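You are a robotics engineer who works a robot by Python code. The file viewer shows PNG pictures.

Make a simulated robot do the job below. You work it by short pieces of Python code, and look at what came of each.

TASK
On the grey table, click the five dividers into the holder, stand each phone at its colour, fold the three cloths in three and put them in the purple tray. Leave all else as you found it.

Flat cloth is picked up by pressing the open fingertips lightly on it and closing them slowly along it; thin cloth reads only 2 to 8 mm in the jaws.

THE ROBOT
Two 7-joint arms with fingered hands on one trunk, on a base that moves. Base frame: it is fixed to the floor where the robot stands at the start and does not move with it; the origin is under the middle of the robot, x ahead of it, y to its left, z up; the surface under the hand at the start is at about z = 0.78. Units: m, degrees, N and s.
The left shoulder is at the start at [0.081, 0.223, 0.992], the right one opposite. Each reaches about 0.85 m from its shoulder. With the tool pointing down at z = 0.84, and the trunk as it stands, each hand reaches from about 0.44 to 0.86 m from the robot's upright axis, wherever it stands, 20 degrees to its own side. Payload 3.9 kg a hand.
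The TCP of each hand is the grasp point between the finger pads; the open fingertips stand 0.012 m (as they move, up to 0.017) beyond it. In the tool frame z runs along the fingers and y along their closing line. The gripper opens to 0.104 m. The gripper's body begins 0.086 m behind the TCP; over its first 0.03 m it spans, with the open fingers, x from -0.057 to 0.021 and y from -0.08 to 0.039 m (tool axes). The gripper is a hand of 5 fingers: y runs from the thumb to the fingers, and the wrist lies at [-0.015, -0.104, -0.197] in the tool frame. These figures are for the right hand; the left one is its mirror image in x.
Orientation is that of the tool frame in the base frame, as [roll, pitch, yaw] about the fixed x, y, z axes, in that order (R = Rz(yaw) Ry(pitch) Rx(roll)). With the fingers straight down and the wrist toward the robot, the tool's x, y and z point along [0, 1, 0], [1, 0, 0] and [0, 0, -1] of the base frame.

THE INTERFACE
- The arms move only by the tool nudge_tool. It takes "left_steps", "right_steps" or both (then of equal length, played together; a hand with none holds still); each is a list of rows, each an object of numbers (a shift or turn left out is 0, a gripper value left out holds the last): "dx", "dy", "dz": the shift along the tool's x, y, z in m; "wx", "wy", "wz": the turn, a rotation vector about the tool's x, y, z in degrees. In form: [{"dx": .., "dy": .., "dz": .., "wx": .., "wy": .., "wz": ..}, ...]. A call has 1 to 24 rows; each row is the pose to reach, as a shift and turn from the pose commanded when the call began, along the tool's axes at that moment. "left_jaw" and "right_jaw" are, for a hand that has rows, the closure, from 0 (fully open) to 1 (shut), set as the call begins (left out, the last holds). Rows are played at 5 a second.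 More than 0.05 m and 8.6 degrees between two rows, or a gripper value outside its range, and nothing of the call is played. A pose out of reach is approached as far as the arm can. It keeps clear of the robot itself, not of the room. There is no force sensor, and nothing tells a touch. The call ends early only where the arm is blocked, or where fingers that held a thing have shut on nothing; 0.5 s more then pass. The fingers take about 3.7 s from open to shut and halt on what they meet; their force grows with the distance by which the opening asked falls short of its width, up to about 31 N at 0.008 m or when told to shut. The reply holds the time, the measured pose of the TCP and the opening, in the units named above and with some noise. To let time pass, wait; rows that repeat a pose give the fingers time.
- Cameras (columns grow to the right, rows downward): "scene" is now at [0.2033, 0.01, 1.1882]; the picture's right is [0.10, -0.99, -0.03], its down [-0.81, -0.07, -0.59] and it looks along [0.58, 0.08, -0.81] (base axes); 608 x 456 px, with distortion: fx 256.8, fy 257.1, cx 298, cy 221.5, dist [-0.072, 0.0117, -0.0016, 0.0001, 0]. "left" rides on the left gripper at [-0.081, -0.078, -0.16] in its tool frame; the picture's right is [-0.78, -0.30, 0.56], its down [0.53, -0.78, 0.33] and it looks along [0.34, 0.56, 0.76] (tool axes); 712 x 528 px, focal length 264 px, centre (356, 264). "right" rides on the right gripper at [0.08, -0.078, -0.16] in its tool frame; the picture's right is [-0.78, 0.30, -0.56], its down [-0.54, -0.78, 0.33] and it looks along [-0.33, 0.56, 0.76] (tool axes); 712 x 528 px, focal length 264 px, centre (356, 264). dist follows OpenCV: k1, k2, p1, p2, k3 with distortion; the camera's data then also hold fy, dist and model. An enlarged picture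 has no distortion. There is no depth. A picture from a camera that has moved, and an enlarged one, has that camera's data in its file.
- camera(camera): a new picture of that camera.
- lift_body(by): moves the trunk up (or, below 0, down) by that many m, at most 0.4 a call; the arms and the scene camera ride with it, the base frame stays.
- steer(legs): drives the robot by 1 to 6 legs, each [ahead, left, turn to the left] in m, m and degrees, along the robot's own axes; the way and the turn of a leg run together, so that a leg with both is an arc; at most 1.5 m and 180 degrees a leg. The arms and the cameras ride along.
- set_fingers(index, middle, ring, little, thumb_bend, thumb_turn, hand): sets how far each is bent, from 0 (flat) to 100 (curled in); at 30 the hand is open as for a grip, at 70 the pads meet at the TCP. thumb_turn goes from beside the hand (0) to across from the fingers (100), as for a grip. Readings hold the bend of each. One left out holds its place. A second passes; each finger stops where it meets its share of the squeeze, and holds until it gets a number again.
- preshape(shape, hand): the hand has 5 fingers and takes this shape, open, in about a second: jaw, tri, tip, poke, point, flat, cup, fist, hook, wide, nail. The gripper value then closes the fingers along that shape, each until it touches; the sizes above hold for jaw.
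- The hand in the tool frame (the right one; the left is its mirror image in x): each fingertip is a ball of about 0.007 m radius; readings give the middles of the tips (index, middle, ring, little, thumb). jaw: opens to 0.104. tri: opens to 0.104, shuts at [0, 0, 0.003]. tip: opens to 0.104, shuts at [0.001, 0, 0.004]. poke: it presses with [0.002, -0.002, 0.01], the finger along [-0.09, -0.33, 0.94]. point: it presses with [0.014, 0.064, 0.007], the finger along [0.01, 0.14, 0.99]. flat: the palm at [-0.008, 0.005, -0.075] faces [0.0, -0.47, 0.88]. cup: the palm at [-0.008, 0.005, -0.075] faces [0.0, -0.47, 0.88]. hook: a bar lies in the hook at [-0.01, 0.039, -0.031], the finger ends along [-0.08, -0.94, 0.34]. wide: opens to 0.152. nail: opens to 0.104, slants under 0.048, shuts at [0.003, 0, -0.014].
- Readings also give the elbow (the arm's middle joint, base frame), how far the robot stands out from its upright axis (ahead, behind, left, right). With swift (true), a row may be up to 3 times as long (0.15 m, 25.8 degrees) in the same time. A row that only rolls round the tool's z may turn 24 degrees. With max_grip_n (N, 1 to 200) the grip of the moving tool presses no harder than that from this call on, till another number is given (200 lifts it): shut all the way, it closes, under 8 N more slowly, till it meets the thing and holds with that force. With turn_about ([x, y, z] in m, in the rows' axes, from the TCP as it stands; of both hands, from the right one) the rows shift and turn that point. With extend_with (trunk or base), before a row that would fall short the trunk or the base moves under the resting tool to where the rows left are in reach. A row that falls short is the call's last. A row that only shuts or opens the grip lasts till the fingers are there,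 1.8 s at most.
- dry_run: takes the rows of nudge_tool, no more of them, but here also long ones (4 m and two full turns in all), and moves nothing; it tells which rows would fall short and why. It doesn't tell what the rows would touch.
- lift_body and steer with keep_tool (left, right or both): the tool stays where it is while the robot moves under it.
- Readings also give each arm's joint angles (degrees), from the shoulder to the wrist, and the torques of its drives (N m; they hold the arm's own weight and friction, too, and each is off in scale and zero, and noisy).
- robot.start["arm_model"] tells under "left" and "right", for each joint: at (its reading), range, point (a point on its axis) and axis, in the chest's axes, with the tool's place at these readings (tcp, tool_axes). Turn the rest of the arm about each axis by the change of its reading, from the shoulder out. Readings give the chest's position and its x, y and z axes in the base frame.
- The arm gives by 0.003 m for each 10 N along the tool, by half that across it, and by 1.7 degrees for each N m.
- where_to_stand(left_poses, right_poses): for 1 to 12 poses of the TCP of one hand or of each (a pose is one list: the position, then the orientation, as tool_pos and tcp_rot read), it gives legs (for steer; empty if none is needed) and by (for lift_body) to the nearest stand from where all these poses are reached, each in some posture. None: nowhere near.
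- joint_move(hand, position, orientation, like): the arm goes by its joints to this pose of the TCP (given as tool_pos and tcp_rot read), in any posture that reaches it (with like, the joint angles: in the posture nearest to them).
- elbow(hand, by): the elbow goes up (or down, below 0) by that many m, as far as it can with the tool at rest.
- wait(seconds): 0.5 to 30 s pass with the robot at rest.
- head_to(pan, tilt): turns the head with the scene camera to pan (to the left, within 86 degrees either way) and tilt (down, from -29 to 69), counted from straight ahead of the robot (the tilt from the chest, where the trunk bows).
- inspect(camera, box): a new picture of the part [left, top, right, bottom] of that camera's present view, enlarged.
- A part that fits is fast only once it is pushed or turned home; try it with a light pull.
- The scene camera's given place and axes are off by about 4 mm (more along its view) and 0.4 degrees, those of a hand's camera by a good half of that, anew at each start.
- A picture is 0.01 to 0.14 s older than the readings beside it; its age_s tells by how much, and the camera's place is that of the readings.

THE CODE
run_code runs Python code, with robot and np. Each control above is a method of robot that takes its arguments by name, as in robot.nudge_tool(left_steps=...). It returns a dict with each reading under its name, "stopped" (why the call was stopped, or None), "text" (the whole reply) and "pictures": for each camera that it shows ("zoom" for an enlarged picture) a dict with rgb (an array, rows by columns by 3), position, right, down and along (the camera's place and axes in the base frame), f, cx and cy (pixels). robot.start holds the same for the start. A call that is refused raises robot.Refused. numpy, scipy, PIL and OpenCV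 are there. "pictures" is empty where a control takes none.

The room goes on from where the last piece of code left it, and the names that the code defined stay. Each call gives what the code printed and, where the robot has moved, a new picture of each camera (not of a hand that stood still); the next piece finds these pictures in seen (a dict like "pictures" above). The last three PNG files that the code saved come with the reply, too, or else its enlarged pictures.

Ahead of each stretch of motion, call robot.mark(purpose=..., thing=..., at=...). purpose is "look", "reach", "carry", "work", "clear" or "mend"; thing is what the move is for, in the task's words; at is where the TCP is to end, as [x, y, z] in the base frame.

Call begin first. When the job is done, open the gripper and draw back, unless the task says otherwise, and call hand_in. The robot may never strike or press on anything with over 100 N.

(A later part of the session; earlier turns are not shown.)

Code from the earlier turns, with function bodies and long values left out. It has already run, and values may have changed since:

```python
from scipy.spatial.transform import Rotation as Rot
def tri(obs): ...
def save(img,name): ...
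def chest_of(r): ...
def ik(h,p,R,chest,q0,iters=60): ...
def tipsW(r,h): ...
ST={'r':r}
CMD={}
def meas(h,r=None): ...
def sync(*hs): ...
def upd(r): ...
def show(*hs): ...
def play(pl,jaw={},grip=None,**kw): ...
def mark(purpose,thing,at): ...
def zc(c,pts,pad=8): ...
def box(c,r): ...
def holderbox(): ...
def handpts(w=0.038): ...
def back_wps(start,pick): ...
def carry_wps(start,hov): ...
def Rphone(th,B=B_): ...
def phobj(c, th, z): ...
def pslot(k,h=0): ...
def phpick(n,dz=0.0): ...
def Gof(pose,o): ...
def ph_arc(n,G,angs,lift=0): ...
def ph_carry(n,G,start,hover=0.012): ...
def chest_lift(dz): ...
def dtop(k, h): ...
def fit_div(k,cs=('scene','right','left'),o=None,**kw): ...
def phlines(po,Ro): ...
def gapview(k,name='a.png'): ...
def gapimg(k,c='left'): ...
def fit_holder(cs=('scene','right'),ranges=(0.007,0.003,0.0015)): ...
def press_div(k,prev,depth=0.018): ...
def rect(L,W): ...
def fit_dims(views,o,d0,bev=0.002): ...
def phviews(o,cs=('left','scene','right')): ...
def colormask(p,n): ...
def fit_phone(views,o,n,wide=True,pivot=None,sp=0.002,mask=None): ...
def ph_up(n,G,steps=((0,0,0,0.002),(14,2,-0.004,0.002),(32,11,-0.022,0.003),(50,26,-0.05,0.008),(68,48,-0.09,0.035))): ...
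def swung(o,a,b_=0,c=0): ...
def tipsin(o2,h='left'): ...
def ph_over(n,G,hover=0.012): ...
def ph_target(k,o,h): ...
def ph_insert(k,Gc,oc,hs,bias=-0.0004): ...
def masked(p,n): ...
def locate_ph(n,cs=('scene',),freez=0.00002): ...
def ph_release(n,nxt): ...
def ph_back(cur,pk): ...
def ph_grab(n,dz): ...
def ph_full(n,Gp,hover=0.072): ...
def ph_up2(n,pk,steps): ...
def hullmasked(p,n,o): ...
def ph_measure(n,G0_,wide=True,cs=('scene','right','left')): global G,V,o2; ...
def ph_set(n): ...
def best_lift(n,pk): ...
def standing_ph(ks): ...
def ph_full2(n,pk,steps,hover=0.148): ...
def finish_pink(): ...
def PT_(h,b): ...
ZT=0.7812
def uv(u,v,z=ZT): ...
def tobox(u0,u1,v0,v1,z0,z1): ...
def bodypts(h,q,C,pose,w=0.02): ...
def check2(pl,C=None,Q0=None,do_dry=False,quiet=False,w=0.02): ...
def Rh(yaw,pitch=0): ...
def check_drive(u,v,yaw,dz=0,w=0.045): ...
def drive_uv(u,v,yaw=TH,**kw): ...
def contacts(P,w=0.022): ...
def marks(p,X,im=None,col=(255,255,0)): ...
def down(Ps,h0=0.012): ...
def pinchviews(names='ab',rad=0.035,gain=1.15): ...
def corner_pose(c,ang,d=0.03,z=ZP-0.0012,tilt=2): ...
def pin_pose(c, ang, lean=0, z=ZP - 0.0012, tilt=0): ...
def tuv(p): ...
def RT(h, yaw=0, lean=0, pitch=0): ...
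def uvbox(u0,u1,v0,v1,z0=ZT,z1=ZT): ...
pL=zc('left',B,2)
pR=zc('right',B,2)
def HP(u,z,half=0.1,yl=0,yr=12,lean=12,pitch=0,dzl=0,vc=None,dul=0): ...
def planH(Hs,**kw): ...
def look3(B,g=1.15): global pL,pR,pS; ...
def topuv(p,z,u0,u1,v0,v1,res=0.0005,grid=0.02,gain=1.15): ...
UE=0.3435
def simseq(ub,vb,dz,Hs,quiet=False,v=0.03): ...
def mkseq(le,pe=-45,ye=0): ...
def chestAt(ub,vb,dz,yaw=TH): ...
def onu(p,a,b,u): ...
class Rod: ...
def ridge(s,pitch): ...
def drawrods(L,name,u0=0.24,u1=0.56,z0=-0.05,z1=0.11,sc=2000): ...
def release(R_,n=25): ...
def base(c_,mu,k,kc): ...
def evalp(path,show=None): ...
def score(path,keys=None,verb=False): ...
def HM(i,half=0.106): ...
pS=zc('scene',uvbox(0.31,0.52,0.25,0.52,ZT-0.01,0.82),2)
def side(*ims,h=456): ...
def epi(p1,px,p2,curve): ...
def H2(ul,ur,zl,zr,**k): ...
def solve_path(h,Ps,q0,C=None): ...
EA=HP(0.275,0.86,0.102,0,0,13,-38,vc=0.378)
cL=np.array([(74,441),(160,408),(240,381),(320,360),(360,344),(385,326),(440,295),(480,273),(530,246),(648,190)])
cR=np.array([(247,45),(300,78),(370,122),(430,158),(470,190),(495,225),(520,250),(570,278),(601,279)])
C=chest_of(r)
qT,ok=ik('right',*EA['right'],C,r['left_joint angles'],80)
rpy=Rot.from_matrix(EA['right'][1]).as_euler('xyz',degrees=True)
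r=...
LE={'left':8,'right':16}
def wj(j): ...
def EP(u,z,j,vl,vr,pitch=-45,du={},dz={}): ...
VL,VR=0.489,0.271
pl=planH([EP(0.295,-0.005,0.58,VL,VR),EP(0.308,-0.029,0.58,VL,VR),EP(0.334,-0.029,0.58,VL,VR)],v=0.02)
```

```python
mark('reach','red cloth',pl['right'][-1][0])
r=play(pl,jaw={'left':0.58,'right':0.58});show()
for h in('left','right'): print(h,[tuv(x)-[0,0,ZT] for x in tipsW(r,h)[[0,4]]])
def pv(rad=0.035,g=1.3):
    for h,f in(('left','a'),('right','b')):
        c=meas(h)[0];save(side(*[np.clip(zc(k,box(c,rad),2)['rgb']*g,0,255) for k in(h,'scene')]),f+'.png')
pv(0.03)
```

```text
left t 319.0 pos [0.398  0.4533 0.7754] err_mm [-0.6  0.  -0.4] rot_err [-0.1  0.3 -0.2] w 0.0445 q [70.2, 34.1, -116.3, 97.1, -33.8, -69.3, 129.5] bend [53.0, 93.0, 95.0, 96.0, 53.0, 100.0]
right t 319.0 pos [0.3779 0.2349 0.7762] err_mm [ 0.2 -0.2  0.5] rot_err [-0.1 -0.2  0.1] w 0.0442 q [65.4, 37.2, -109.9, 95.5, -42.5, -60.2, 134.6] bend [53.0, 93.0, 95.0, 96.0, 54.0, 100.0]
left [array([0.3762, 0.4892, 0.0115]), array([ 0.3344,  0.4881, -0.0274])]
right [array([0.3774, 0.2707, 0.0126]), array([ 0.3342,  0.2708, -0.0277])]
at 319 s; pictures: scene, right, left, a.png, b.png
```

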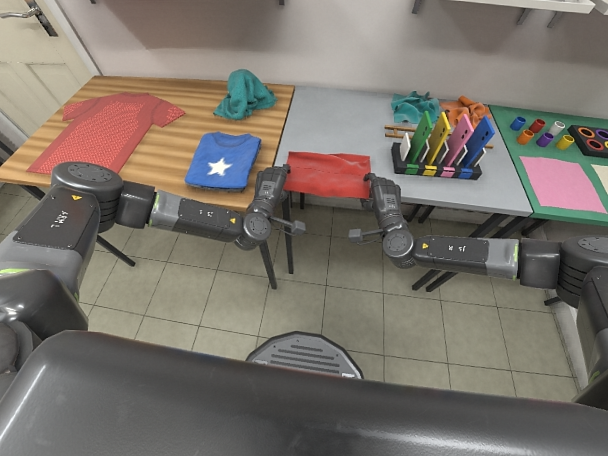

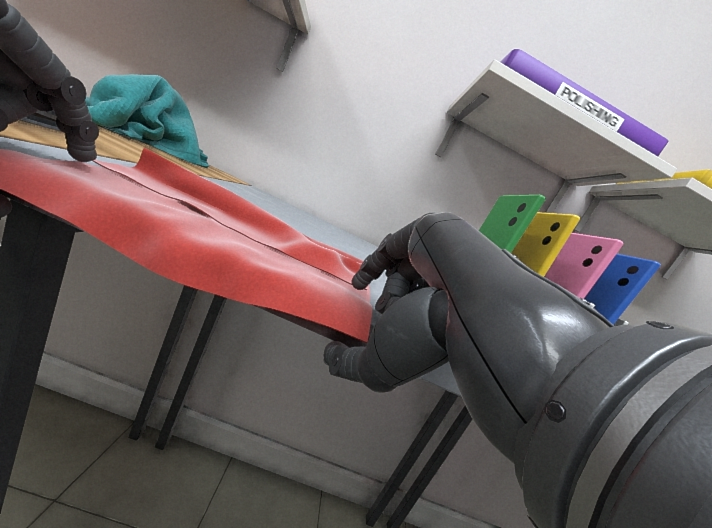

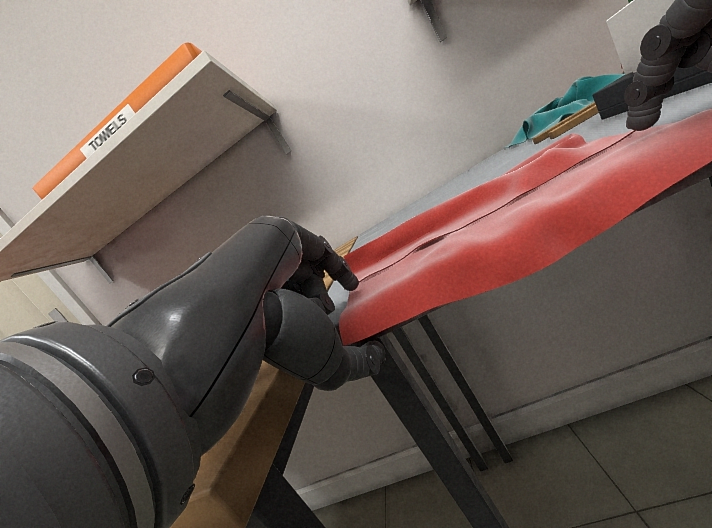

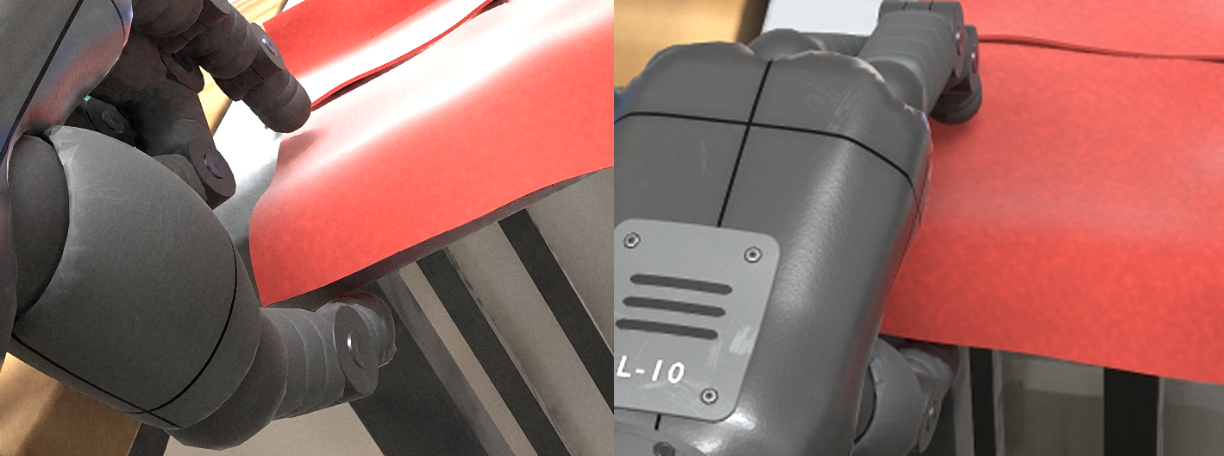

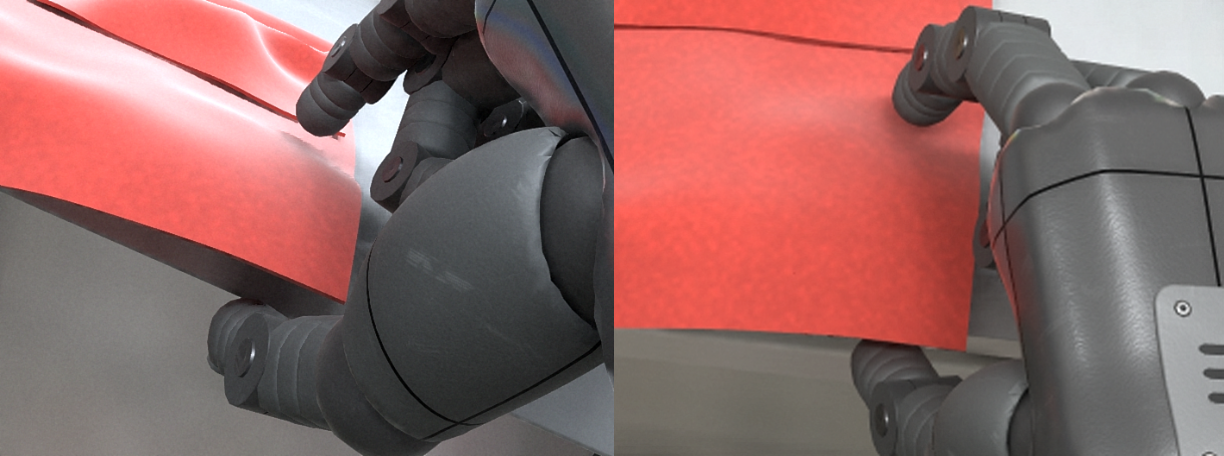

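```python
def rowsH(Hs): return {h:[H[h] for H in Hs] for h in('left','right')}
pl=rowsH([EP(0.3342,-0.023,0.63,VL,VR),EP(0.3340,-0.016,0.685,VL,VR),EP(0.3325,-0.010,0.74,VL,VR),EP(0.3305,-0.005,0.79,VL,VR)])
mark('reach','red cloth',pl['right'][-1][0])
r=play(pl,jaw={'left':0.79,'right':0.79});show()
for h in('left','right'): print(h,[tuv(x)-[0,0,ZT] for x in tipsW(r,h)[[0,4]]])
pv(0.03,1.0)
```

```text
left t 320.4 pos [0.3873 0.4549 0.7919] err_mm [-0.2  0.5 -0.1] rot_err [-0.1 -0.1 -0.2] w 0.0205 q [71.0, 36.0, -115.8, 101.8, -33.4, -71.2, 127.0] bend [62.0, 94.0, 96.0, 97.0, 63.0, 100.0]
right t 320.4 pos [0.3666 0.236  0.7926] err_mm [ 0.1 -0.1  0.6] rot_err [-0.1 -0.2  0. ] w 0.0224 q [66.1, 39.3, -109.3, 100.5, -41.0, -61.6, 131.5] bend [62.0, 94.0, 96.0, 97.0, 62.0, 100.0]
left [array([0.3571, 0.4884, 0.0198]), array([ 0.3335,  0.4896, -0.0032])]
right [array([0.3569, 0.2719, 0.0205]), array([ 0.3313,  0.2706, -0.0019])]
at 321 s; pictures: scene, right, left, a.png, b.png
```

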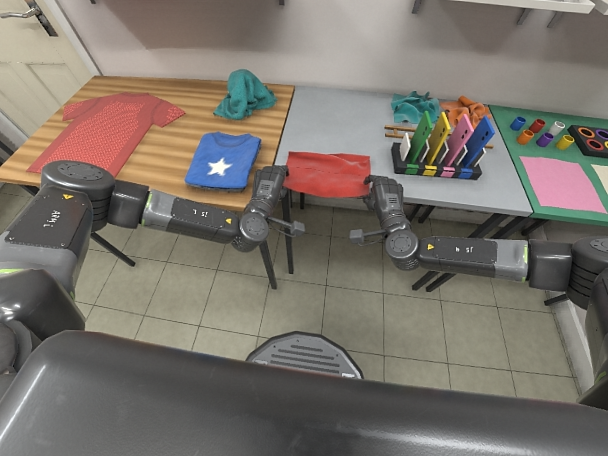

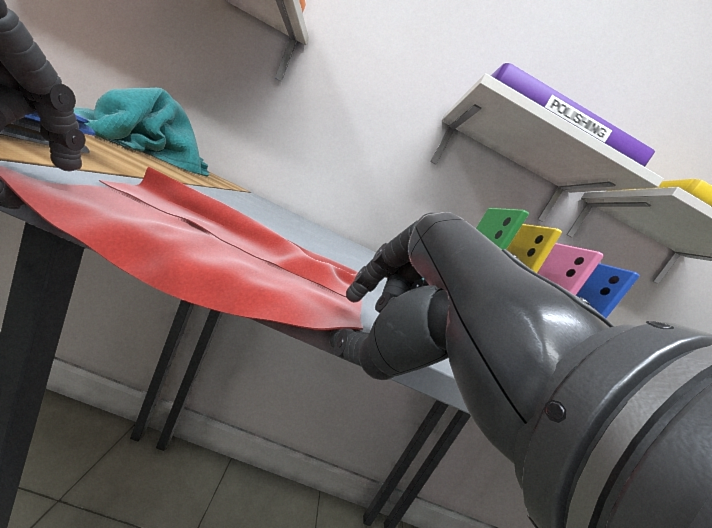

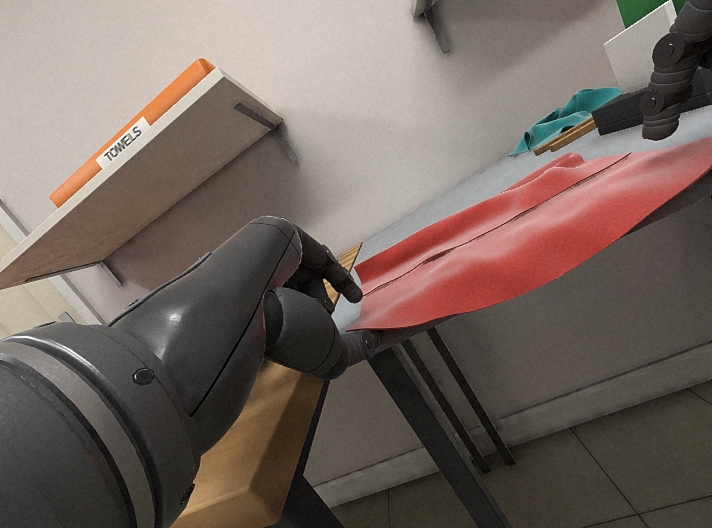

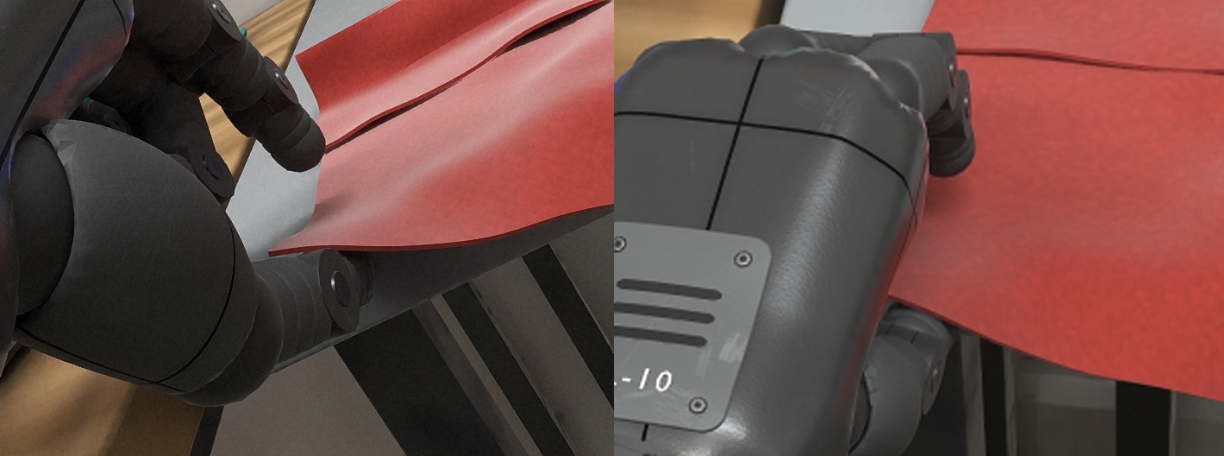

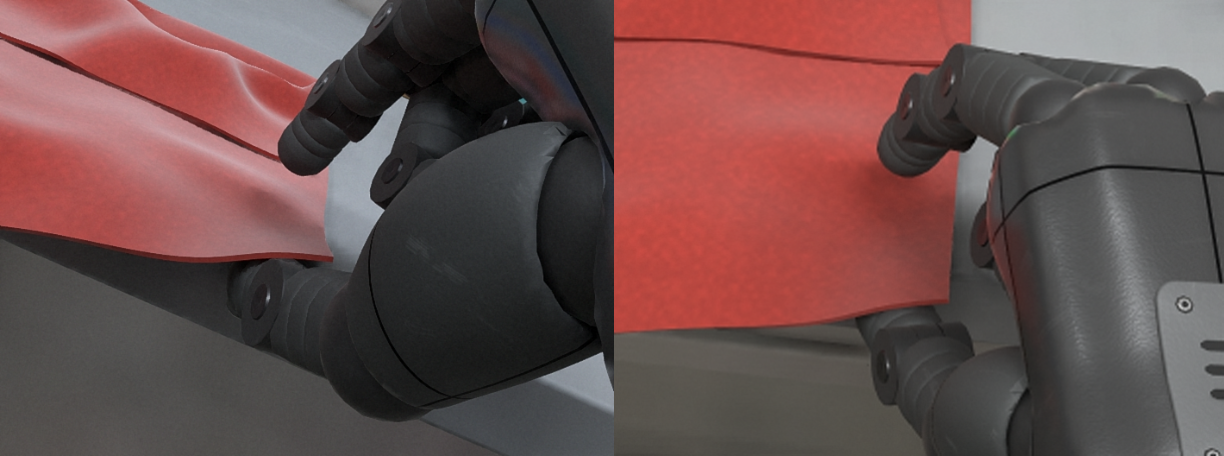

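```python
du={'left':-0.001,'right':0.0005}
pl=rowsH([EP(0.331,-0.004,0.845,VL,VR,du=du),EP(0.331,-0.003,0.90,VL,VR,du=du),EP(0.331,-0.002,0.955,VL,VR,du=du),EP(0.331,-0.0015,1.0,VL,VR,du=du),EP(0.331,-0.0015,1.0,VL,VR,du=du)])
mark('reach','red cloth',pl['right'][-1][0])
r=play(pl,jaw={'left':1,'right':1},grip=10);show()
for h in('left','right'): print(h,[tuv(x)-[0,0,ZT] for x in tipsW(r,h)[[0,4]]],np.array(r[h+'_fingertips'])[[0,4]])
pv(0.025,1.0)
```

```text
left t 322.3 pos [0.3791 0.455  0.7884] err_mm [-0.2 -0.2  0.6] rot_err [-0.1 -0.1 -0.2] w 0.0 q [70.1, 36.2, -115.8, 102.5, -34.2, -72.2, 126.9] bend [67.0, 93.0, 95.0, 96.0, 70.0, 100.0]
right t 322.3 pos [0.3596 0.2366 0.7888] err_mm [-0.2 -0.2  1.1] rot_err [-0.1 -0.2  0. ] w 0.0 q [65.2, 39.5, -109.4, 101.0, -42.0, -62.4, 131.6] bend [68.0, 94.0, 96.0, 97.0, 70.0, 100.0]
left [array([0.3422, 0.488 , 0.0084]), array([ 0.3309,  0.4882, -0.0015])] [[-0.0005  0.0068  0.0053]
 [-0.0005 -0.0082  0.0042]]
right [array([0.3423, 0.2725, 0.0077]), array([ 0.3325,  0.2707, -0.0014])] [[ 0.0011  0.005   0.0054]
 [-0.0005 -0.0083  0.0044]]
at 322 s; pictures: scene, right, left, a.png, b.png
```

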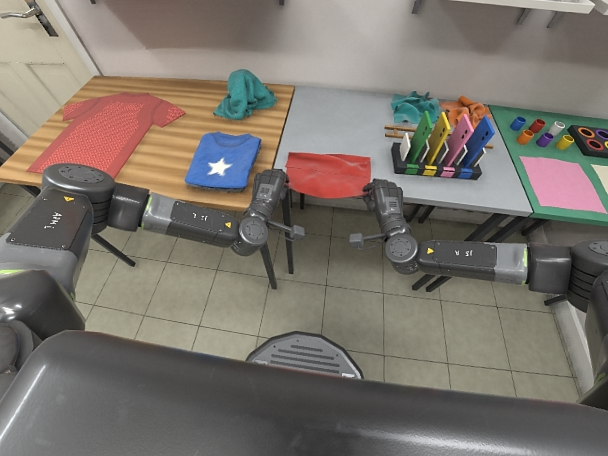

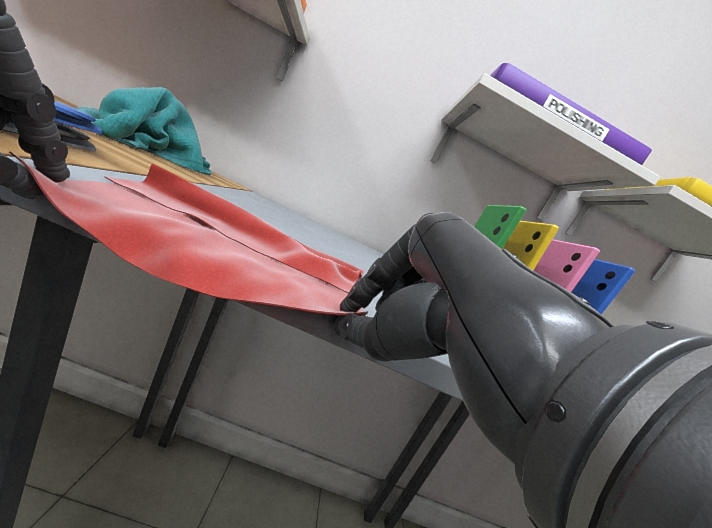

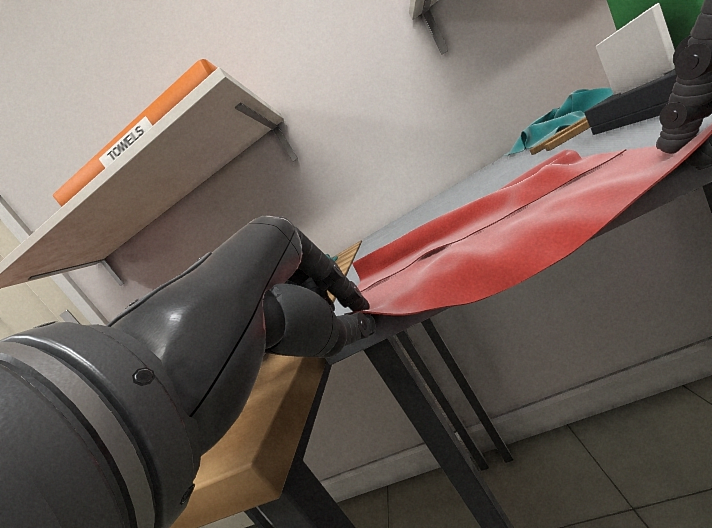

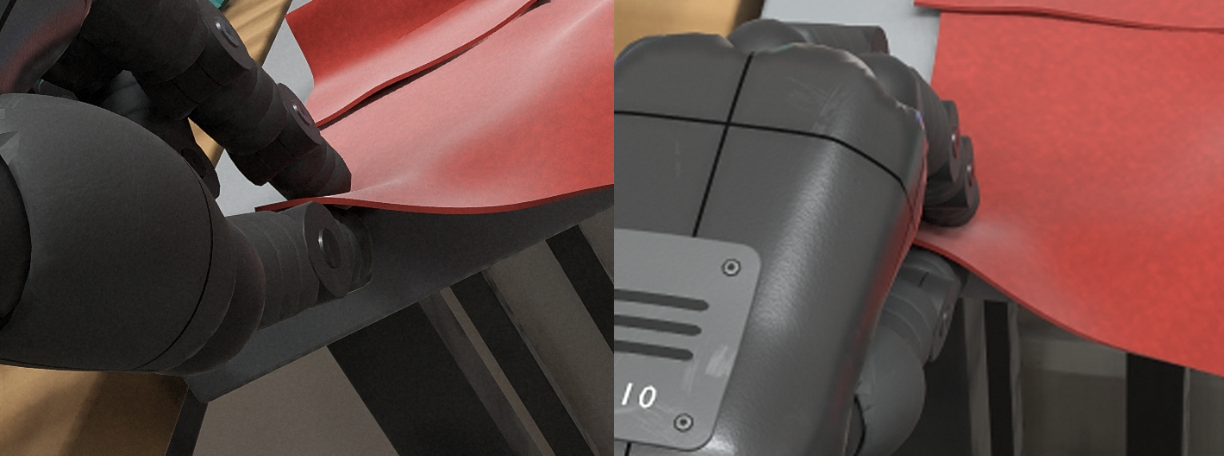

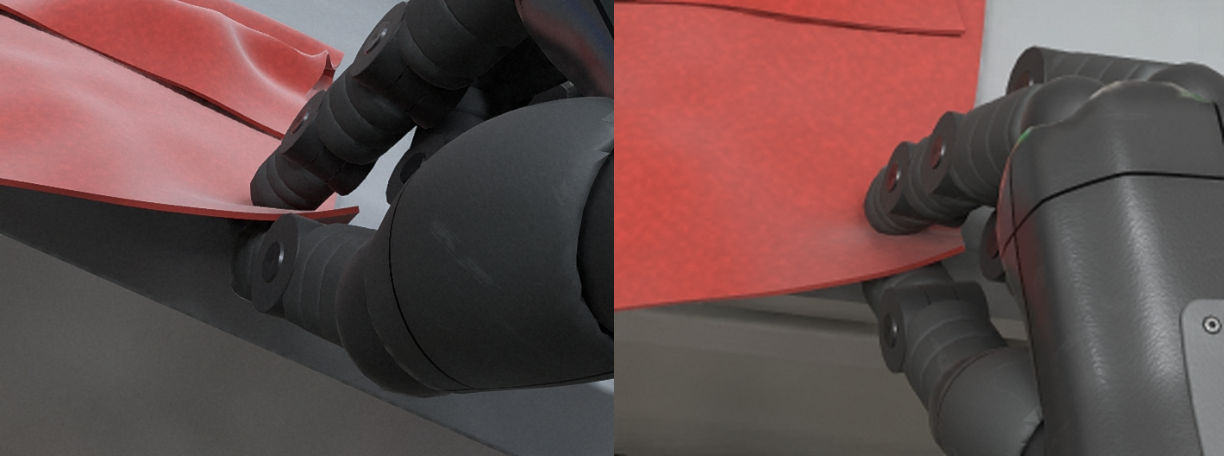

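```python
def HQ(u,z,pitch=0,vl=None,vr=None,du={},le=None):
    le=le or LE
    return {h:(uv(u+du.get(h,0),v_,ZT+z),RT(h,0,le[h],pitch)) for h,v_ in(('left',vl or VL),('right',vr or VR))}
print([tuv(CMD[h][0]) for h in CMD])
LE={'left':10,'right':12}
VL,VR=0.4905,0.2695
pl=planH([HQ(0.335,0.05,-38),HQ(0.36,0.16,-20),HQ(0.34,0.255,-8),HQ(0.315,0.262,-5)],v=0.028)
print(check2(pl,do_dry=True))
mark('mend','red cloth',pl['right'][-1][0])
r=play(pl);show()
for h in('left','right'): print(h,np.array(r[h+'_fingertips'])[[0,4]])
look3(uvbox(0.29,0.35,0.25,0.51,ZT,1.05),1.1)
```

```text
[array([0.3339, 0.4894, 0.7878]), array([0.3355, 0.2702, 0.7877])]
left 12 ok True margin 31 q [ 120   42 -107  110   70  -61   79] elbow [0.12 0.79 1.25] {'sweater': 29}
right 12 ok True margin 31 q [ 114   42 -100  110   68  -64   79] elbow [ 0.05 -0.06  1.22] {}
 hands apart 66
dry 12 rows: every row is in reach
left fingertips at the last pose, as now bent (base frame): [[0.367, 0.456, 1.039], [0.354, 0.475, 1.089], [0.352, 0.493, 1.092], [0.352, 0.506, 1.097], [0.352, 0.458, 1.039]]
right fingertips at the last pose, as now bent (base frame): [[0.344, 0.24, 1.039], [0.329, 0.221, 1.089], [0.324, 0.204, 1.093], [0.321, 0.192, 1.097], [0.331, 0.239, 1.039]]
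True
left t 325.2 pos [0.36   0.4589 1.0432] err_mm [-0.6  0.8 -0. ] rot_err [ 0.2  0.1 -0.2] w 0.0 q [120.9, 42.2, -107.3, 110.7, 70.7, -61.4, 79.1] bend [68.0, 100.0, 100.0, 100.0, 70.0, 100.0]
right t 325.2 pos [0.3383 0.2389 1.0439] err_mm [-1.1  0.8  0.7] rot_err [-0.2 -0.3  0.1] w 0.0 q [114.9, 42.8, -100.0, 111.1, 68.1, -64.3, 79.6] bend [70.0, 100.0, 100.0, 100.0, 70.0, 100.0]
left [[-0.0013  0.0049  0.0044]
 [-0.0002 -0.0083  0.0025]]
right [[ 0.0075  0.0016  0.0036]
 [-0.0054 -0.0028  0.0019]]
at 326 s; pictures: scene, right, left, a.png, b.png, c.png
```

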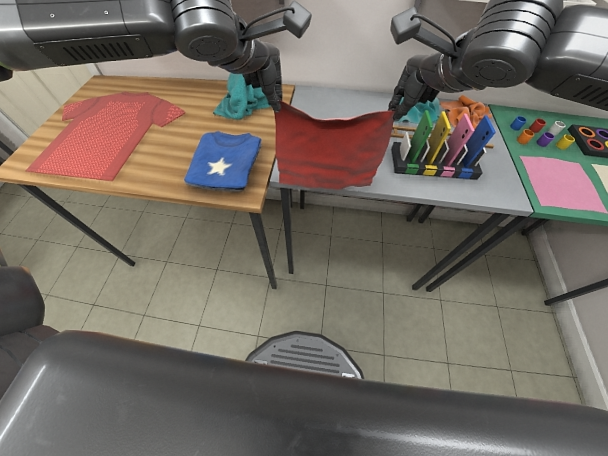

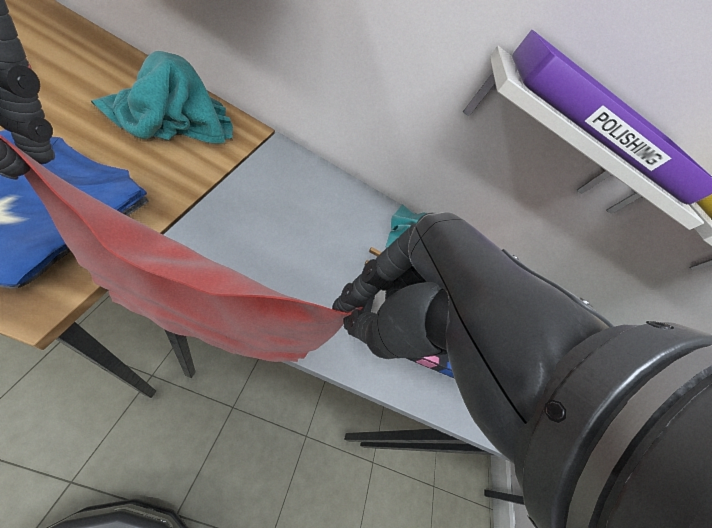

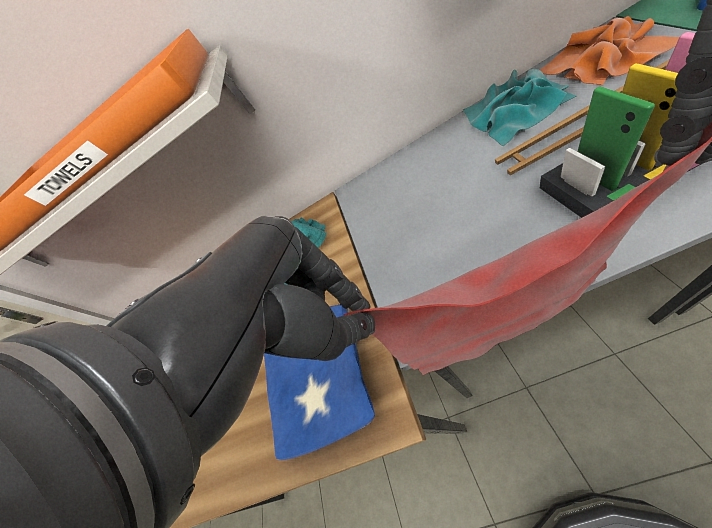

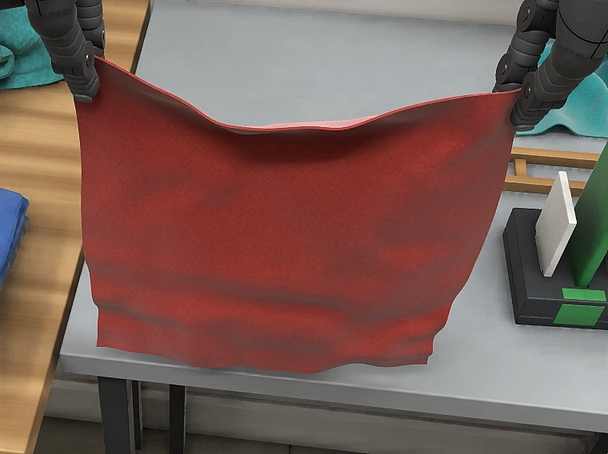

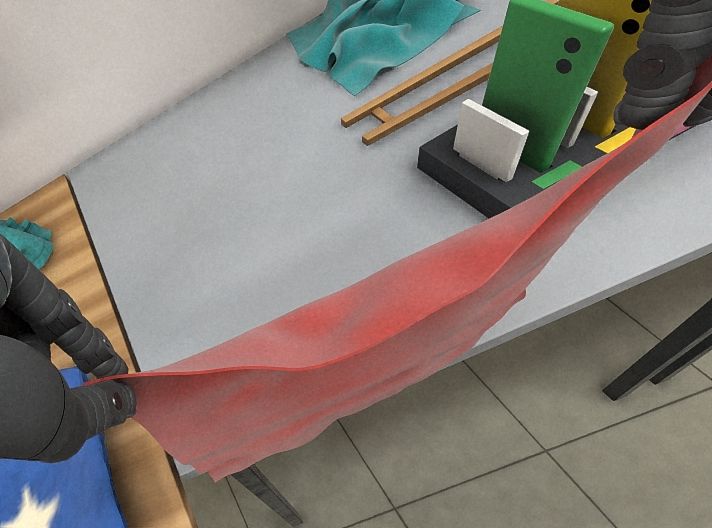

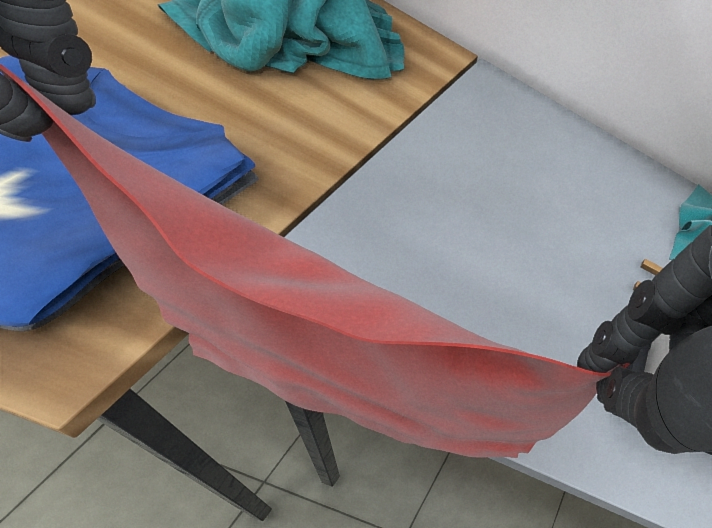

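```python
pS0,pL0,pR0=pS,pL,pR
pv(0.022,1.2)
for n,o in dict(BL=[(pS,97,346),(pL,215,480)],BR=[(pS,427,364),(pR,517,457)]).items():
    X,e=tri(o);print(n,tuv(X)-[0,0,ZT],e)
cL=np.array([(130,376),(200,370),(260,366),(320,367),(370,348),(430,318),(480,285),(530,235),(590,175),(650,130)])
pts=[]
for px in((130,70),(180,102),(230,128),(290,131),(350,127),(400,108),(460,97)): x,e=epi(pS,px,pL,cL);pts.append(x);print(x-[0,0,ZT],e)
for h in('left','right'): print(h,tuv(tipsW(ST['r'],h)[[0,4]].mean(0))-[0,0,ZT])
```

```text
BL [0.3161 0.5003 0.0448] [0.0004, 0.0004]
BR [0.3344 0.263  0.0416] [0.0008, 0.0008]
[0.3021 0.4652 0.2724] 0.0004
[0.2961 0.4392 0.2609] 0.0002
[0.2845 0.4121 0.2568] 0.0002
[0.2829 0.3821 0.2593] 0.0002
[0.2871 0.3531 0.2613] 0.0
[0.2936 0.3304 0.2694] 0.0002
[0.3007 0.3022 0.2733] 0.0002
left [0.3129 0.49   0.2586]
right [0.3135 0.2718 0.2602]
at 327 s; pictures: a.png, b.png
```

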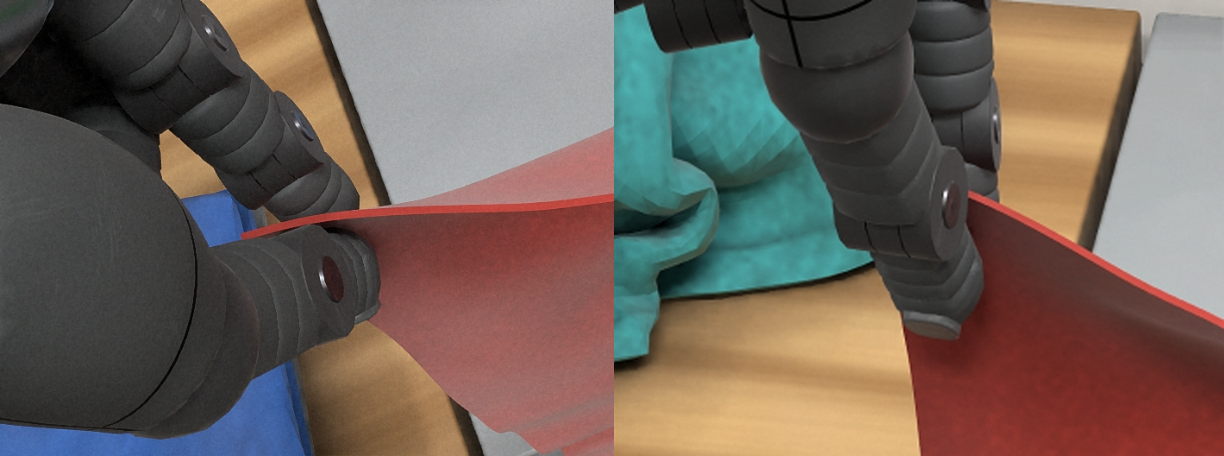

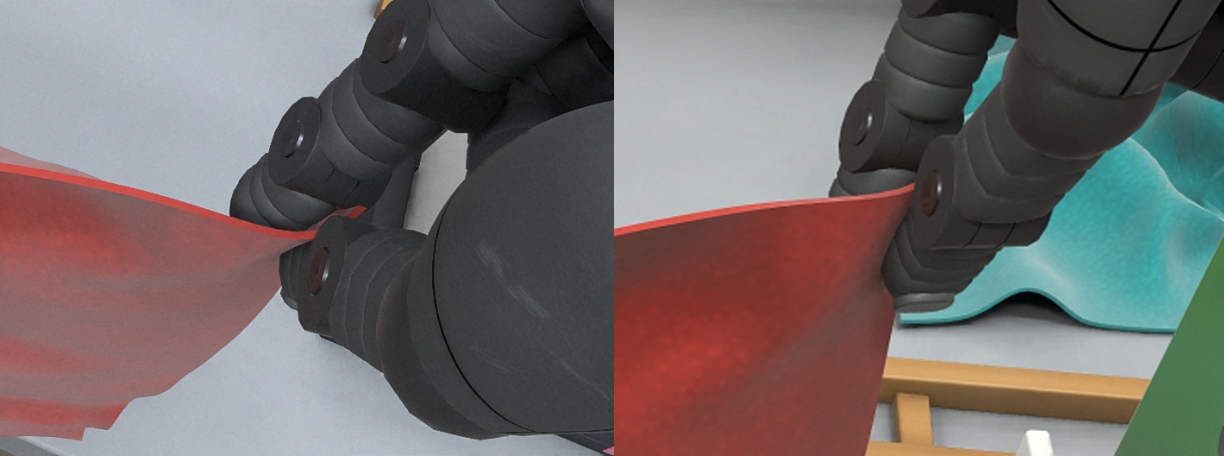

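```python
def edgecl(s,pitch): return {s.k-1:np.pi/2-np.radians(pitch),s.k:np.pi/2-np.radians(pitch)}
def hang(c_,mu,S=0.24):
    R_=Rod(c=c_,mu=mu,k=46,kc=0.3,S=S);R_.th=np.full(49,np.pi/2);R_.W=np.array([0.32,0.13,0]);R_.X=R_.pos(R_.th,R_.W[:2]);return R_
def ovh(X,ds): i=X[:,0].argmax();return np.interp(UE,X[:i,0],np.arange(i)*ds) if X[0,0]<UE else UE-X[0,0]
L=[]
for c_,mu in((0.011,0.3),(0.014,0.3),(0.017,0.3),(0.014,0.22)):
    R_=hang(c_,mu);o=R_.run([(0.39,0.085,5),(0.49,0.06,15),(0.512,0.058,10),(0.485,0.072,-10),(0.455,0.06,-25),(0.428,0.036,-38),(0.422,0.02,-42)],edgecl,0.004)
    print(c_,mu,[round(ovh(X,R_.ds),3) for X in o]);o.append(release(R_,10));X=o[-1];i=X[:,0].argmax();print('   crease',round(i*R_.ds,3),'ext',round(X[i,0],3),'tip',round(X[-1,0],3));L.append(o[2:])
drawrods(L,'a.png')
```

```text
0.011 0.3 [np.float64(0.112), np.float64(0.055), np.float64(0.034), np.float64(0.036), np.float64(0.037), np.float64(0.056), np.float64(0.059)]
   crease 0.181 ext 0.459 tip 0.408
0.014 0.3 [np.float64(0.115), np.float64(0.054), np.float64(0.032), np.float64(0.033), np.float64(0.061), np.float64(0.103), np.float64(0.121)]
   crease 0.24 ext 0.454 tip 0.454
0.017 0.3 [np.float64(0.116), np.float64(0.055), np.float64(0.033), np.float64(0.033), np.float64(0.066), np.float64(0.108), np.float64(0.126)]
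   crease 0.24 ext 0.451 tip 0.451
0.014 0.22 [np.float64(0.115), np.float64(0.054), np.float64(0.032), np.float64(0.033), np.float64(0.07), np.float64(0.111), np.float64(0.128)]
   crease 0.24 ext 0.446 tip 0.446
at 327 s; pictures: a.png
```

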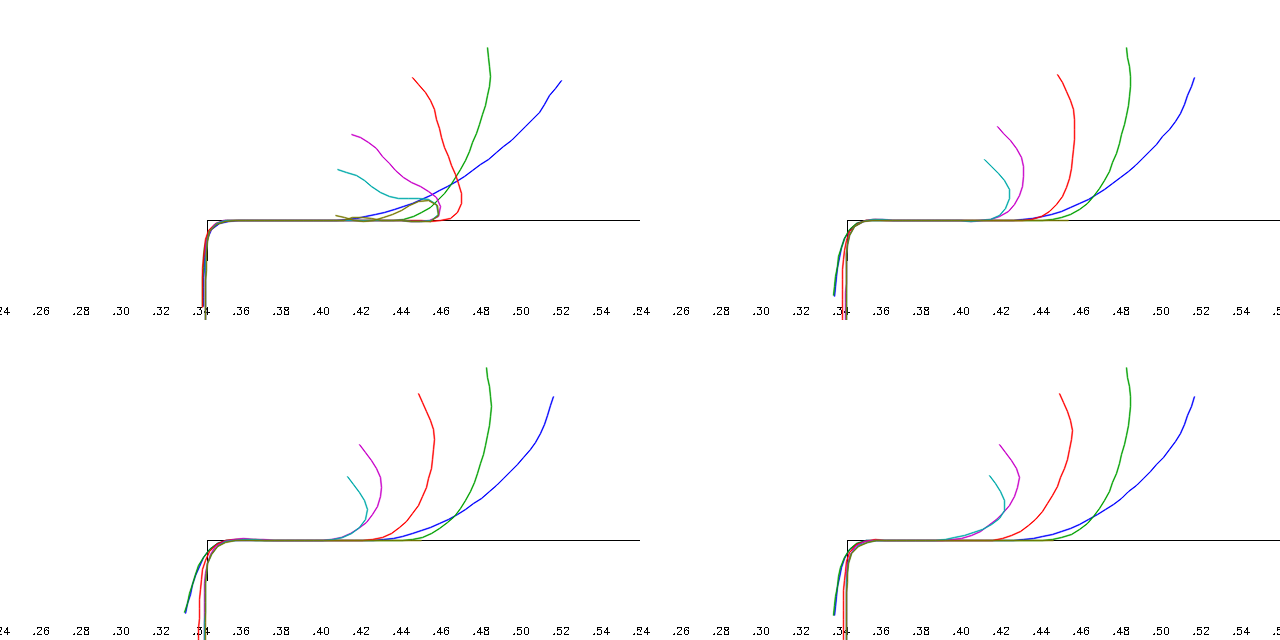

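```python
L=[]
path=[(0.39,0.085,5),(0.50,0.06,15),(0.548,0.058,10),(0.505,0.082,-10),(0.46,0.075,-28),(0.445,0.045,-38),(0.445,0.02,-42)]
for c_,mu in((0.011,0.3),(0.014,0.3),(0.017,0.3),(0.014,0.22)):
    R_=hang(c_,mu);o=R_.run(path,edgecl,0.004)
    print(c_,mu,[float(round(ovh(X,R_.ds),3)) for X in o]);o.append(release(R_,10));X=o[-1];i=X[:,0].argmax();print('   crease',round(i*R_.ds,3),'ext',round(X[i,0],3),'tip',round(X[-1,0],3));L.append(o[2:])
drawrods(L,'a.png')
VL,VR=0.494,0.266
pl=planH([HQ(0.317,0.15,0),HQ(0.39,0.088,5),HQ(0.50,0.063,12),HQ(0.54,0.061,8)],v=0.028);print(check2(pl,do_dry=True))
```

```text
0.011 0.3 [0.112, 0.044, -0.006, -0.007, -0.006, -0.006, -0.006]
   crease 0.147 ext 0.492 tip 0.402
0.014 0.3 [0.115, 0.045, -0.006, -0.007, -0.006, -0.006, -0.006]
   crease 0.157 ext 0.503 tip 0.425
0.017 0.3 [0.116, 0.042, -0.006, -0.007, -0.007, -0.006, -0.006]
   crease 0.157 ext 0.504 tip 0.43
0.014 0.22 [0.115, 0.045, -0.008, -0.009, -0.009, -0.008, -0.008]
   crease 0.157 ext 0.504 tip 0.425
left 15 ok False margin 6 q [  86    6 -101   22   99  -49   20] elbow [0.2  0.6  1.09] {'towel': 38}
right 15 ok False margin 5 q [ 85   5 -98  22  98 -49  21] elbow [0.15 0.13 1.09] {'phones': 32, 'holder': 14}
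 hands apart 67
dry 15 rows: left hand would fall short: row 14, 15 (row 14: the arm is stretched; short by 0.022 m and 2.0 degrees; the last pose is in reach with the trunk moved by -0.2 m; with extend_with the robot looks for a place from which the rows are in reach)
right hand would fall short: row 14, 15 (row 14: the arm is stretched; short by 0.021 m and 2.0 degrees; the last pose is in reach with the trunk moved by -0.2 m; with extend_with the robot looks for a place from which the rows are in reach)
left fingertips at the last pose, as now bent (base frame): [[0.588, 0.437, 0.837], [0.592, 0.458, 0.899], [0.592, 0.476, 0.903], [0.592, 0.488, 0.905], [0.576, 0.44, 0.84]]
right fingertips at the last pose, as now b
False
at 327 s; pictures: scene, a.png
```

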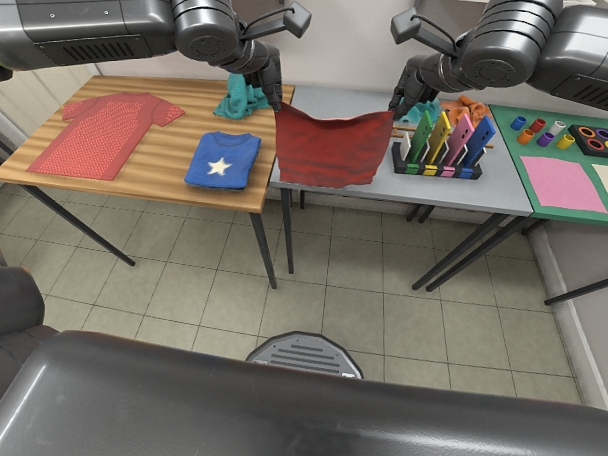

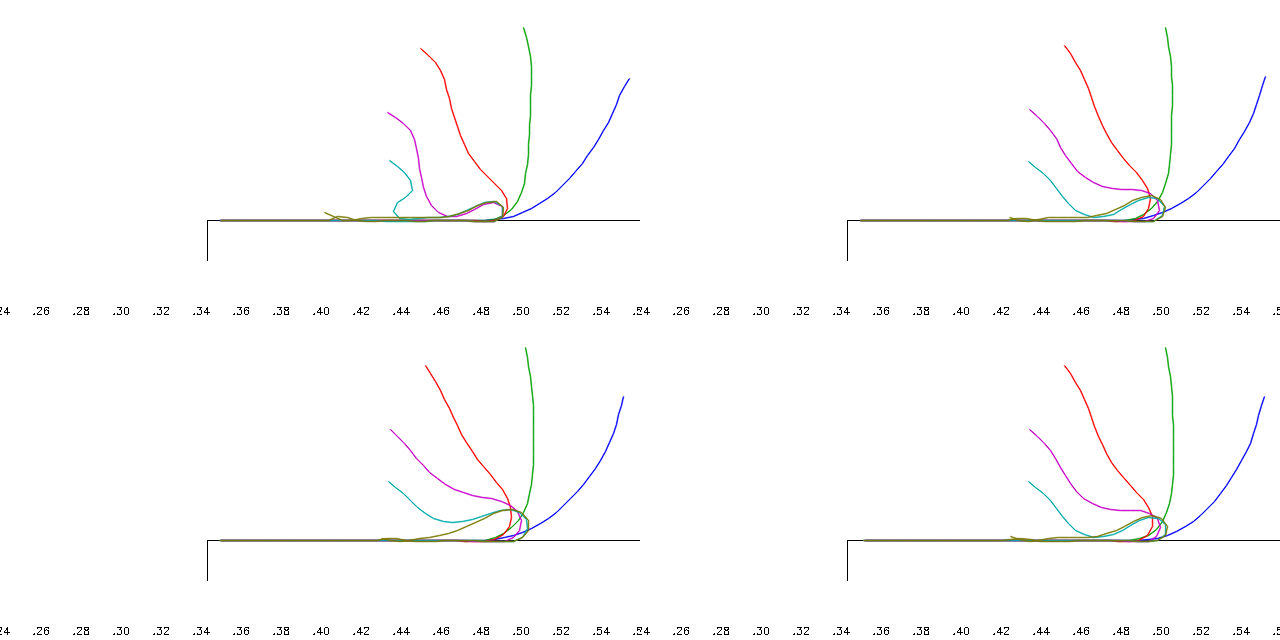

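```python
pl=planH([HQ(0.317,0.15,0),HQ(0.39,0.088,3),HQ(0.48,0.068,0),HQ(0.532,0.068,-10)],v=0.028);ok=check2(pl,do_dry=True);print(ok)
if ok:
    mark('work','red cloth',pl['right'][-1][0])
    r=play(pl);show()
    for h in('left','right'): print(h,np.array(r[h+'_fingertips'])[[0,4]])
    pS=zc('scene',uvbox(0.32,0.54,0.25,0.52,ZT,0.85),2);save(side(pS['rgb'],topuv(pS,ZT+0.002,0.31,0.54,0.23,0.54,0.0005)),'a.png')
```

```text
left 15 ok True margin 33 q [  90   15 -111   46   74  -29   52] elbow [0.2  0.65 1.11] {}
right 15 ok True margin 34 q [  88   15 -104   45   71  -30   50] elbow [0.14 0.07 1.1 ] {'phones': 32, 'holder': 19}
 hands apart 67
dry 15 rows: every row is in reach
left fingertips at the last pose, as now bent (base frame): [[0.582, 0.437, 0.846], [0.566, 0.46, 0.905], [0.565, 0.478, 0.908], [0.564, 0.491, 0.91], [0.569, 0.441, 0.845]]
right fingertips at the last pose, as now bent (base frame): [[0.558, 0.221, 0.849], [0.541, 0.195, 0.906], [0.537, 0.177, 0.909], [0.534, 0.164, 0.911], [0.553, 0.209, 0.847]]
True
left t 330.8 pos [0.5766 0.4411 0.8494] err_mm [-0.3  0.4  0.2] rot_err [-0.2 -0.  -0.1] w 0.0 q [90.3, 16.5, -110.4, 48.2, 71.5, -28.9, 54.1] bend [68.0, 100.0, 100.0, 100.0, 70.0, 100.0]
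right t 330.8 pos [0.5553 0.2135 0.8508] err_mm [ 0.3 -0.3  1.6] rot_err [ 0.1 -0.2 -0.4] w 0.0 q [87.6, 16.8, -103.4, 48.1, 67.4, -30.6, 53.5] bend [71.0, 100.0, 100.0, 100.0, 70.0, 100.0]
left [[-0.0013  0.0049  0.0044]
 [-0.0002 -0.0083  0.0025]]
right [[ 0.0075  0.0016  0.0036]
 [-0.0054 -0.0028  0.0019]]
at 331 s; pictures: scene, right, left, a.png
```

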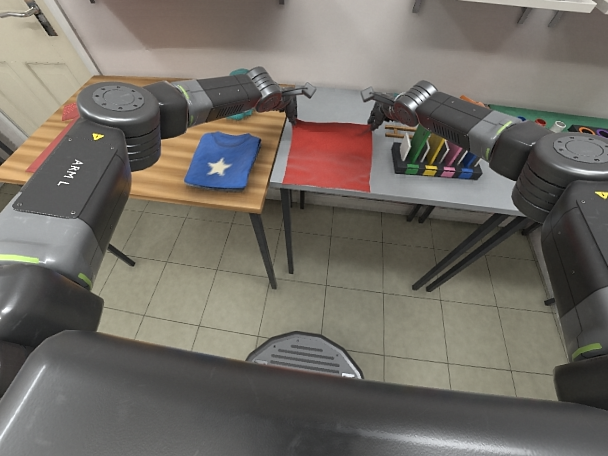

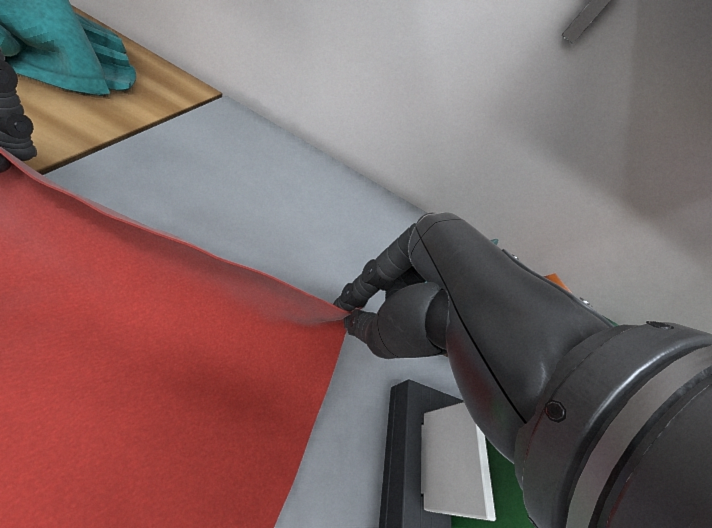

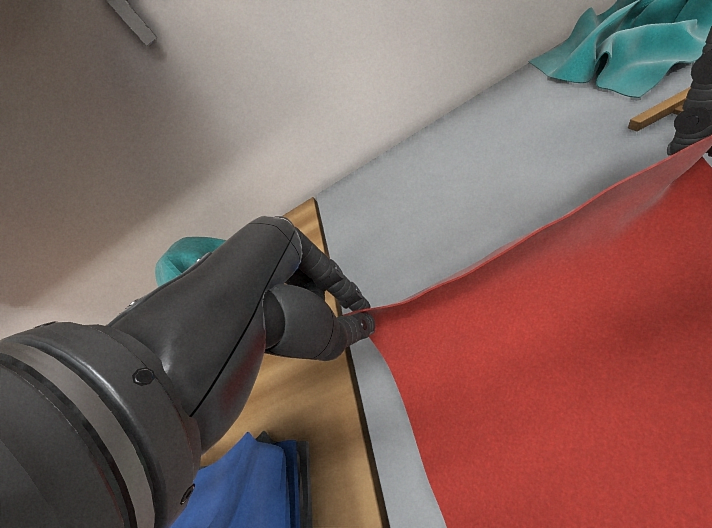

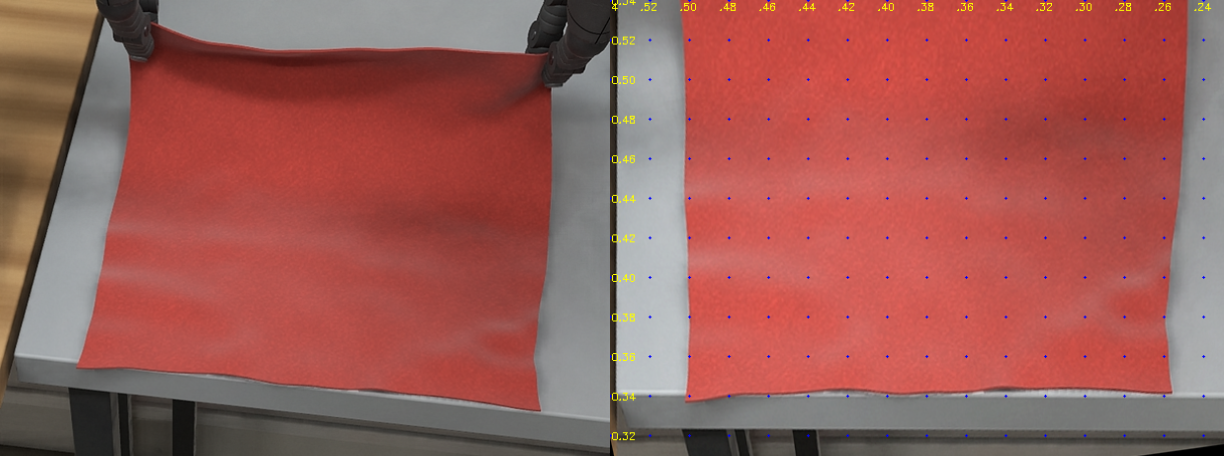

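```python
pl=planH([HQ(0.503,0.074,-16),HQ(0.468,0.060,-28),HQ(0.448,0.038,-38),HQ(0.442,0.022,-42)],v=0.018);ok=check2(pl,do_dry=True);print(ok)
mark('work','red cloth',pl['right'][-1][0])
r=play(pl);show()
for h in('left','right'): print(h,[tuv(x)-[0,0,ZT] for x in tipsW(r,h)[[0,4]]])
look3(uvbox(0.33,0.52,0.25,0.52,ZT,0.81))
```

```text
left 8 ok True margin 33 q [  68   33 -100   83  -29  -48  122] elbow [0.14 0.75 1.01] {'table': 0, 'sweater': 16}
right 8 ok True margin 41 q [ 63  33 -92  82 -31 -45 118] elbow [ 0.06 -0.01  0.99] {'phones': 32, 'holder': 10, 'table': 0}
 hands apart 73
dry 8 rows: every row is in reach
left fingertips at the last pose, as now bent (base frame): [[0.493, 0.446, 0.803], [0.449, 0.471, 0.844], [0.447, 0.49, 0.846], [0.445, 0.502, 0.846], [0.483, 0.449, 0.796]]
right fingertips at the last pose, as now bent (base frame): [[0.469, 0.23, 0.803], [0.425, 0.206, 0.844], [0.42, 0.188, 0.846], [0.415, 0.176, 0.846], [0.466, 0.218, 0.8]]
False
left t 333.5 pos [0.4871 0.4492 0.8032] err_mm [-0.2 -0.2 -0. ] rot_err [-0.2 -0.   0. ] w 0.0 q [66.9, 33.1, -97.7, 83.6, -29.3, -48.1, 120.6] bend [68.0, 100.0, 100.0, 100.0, 70.0, 100.0]
right t 333.5 pos [0.4658 0.2216 0.8043] err_mm [ 0.3 -0.8  1.1] rot_err [-0.2 -0.4 -0.3] w 0.0 q [62.5, 32.8, -91.1, 83.0, -31.7, -45.2, 118.0] bend [71.0, 100.0, 100.0, 100.0, 70.0, 100.0]
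left [array([0.4482, 0.4918, 0.0222]), array([0.4373, 0.4932, 0.0146])]
right [array([0.445 , 0.2733, 0.0227]), array([0.4427, 0.2606, 0.0193])]
at 334 s; pictures: scene, right, left, a.png, b.png, c.png
```

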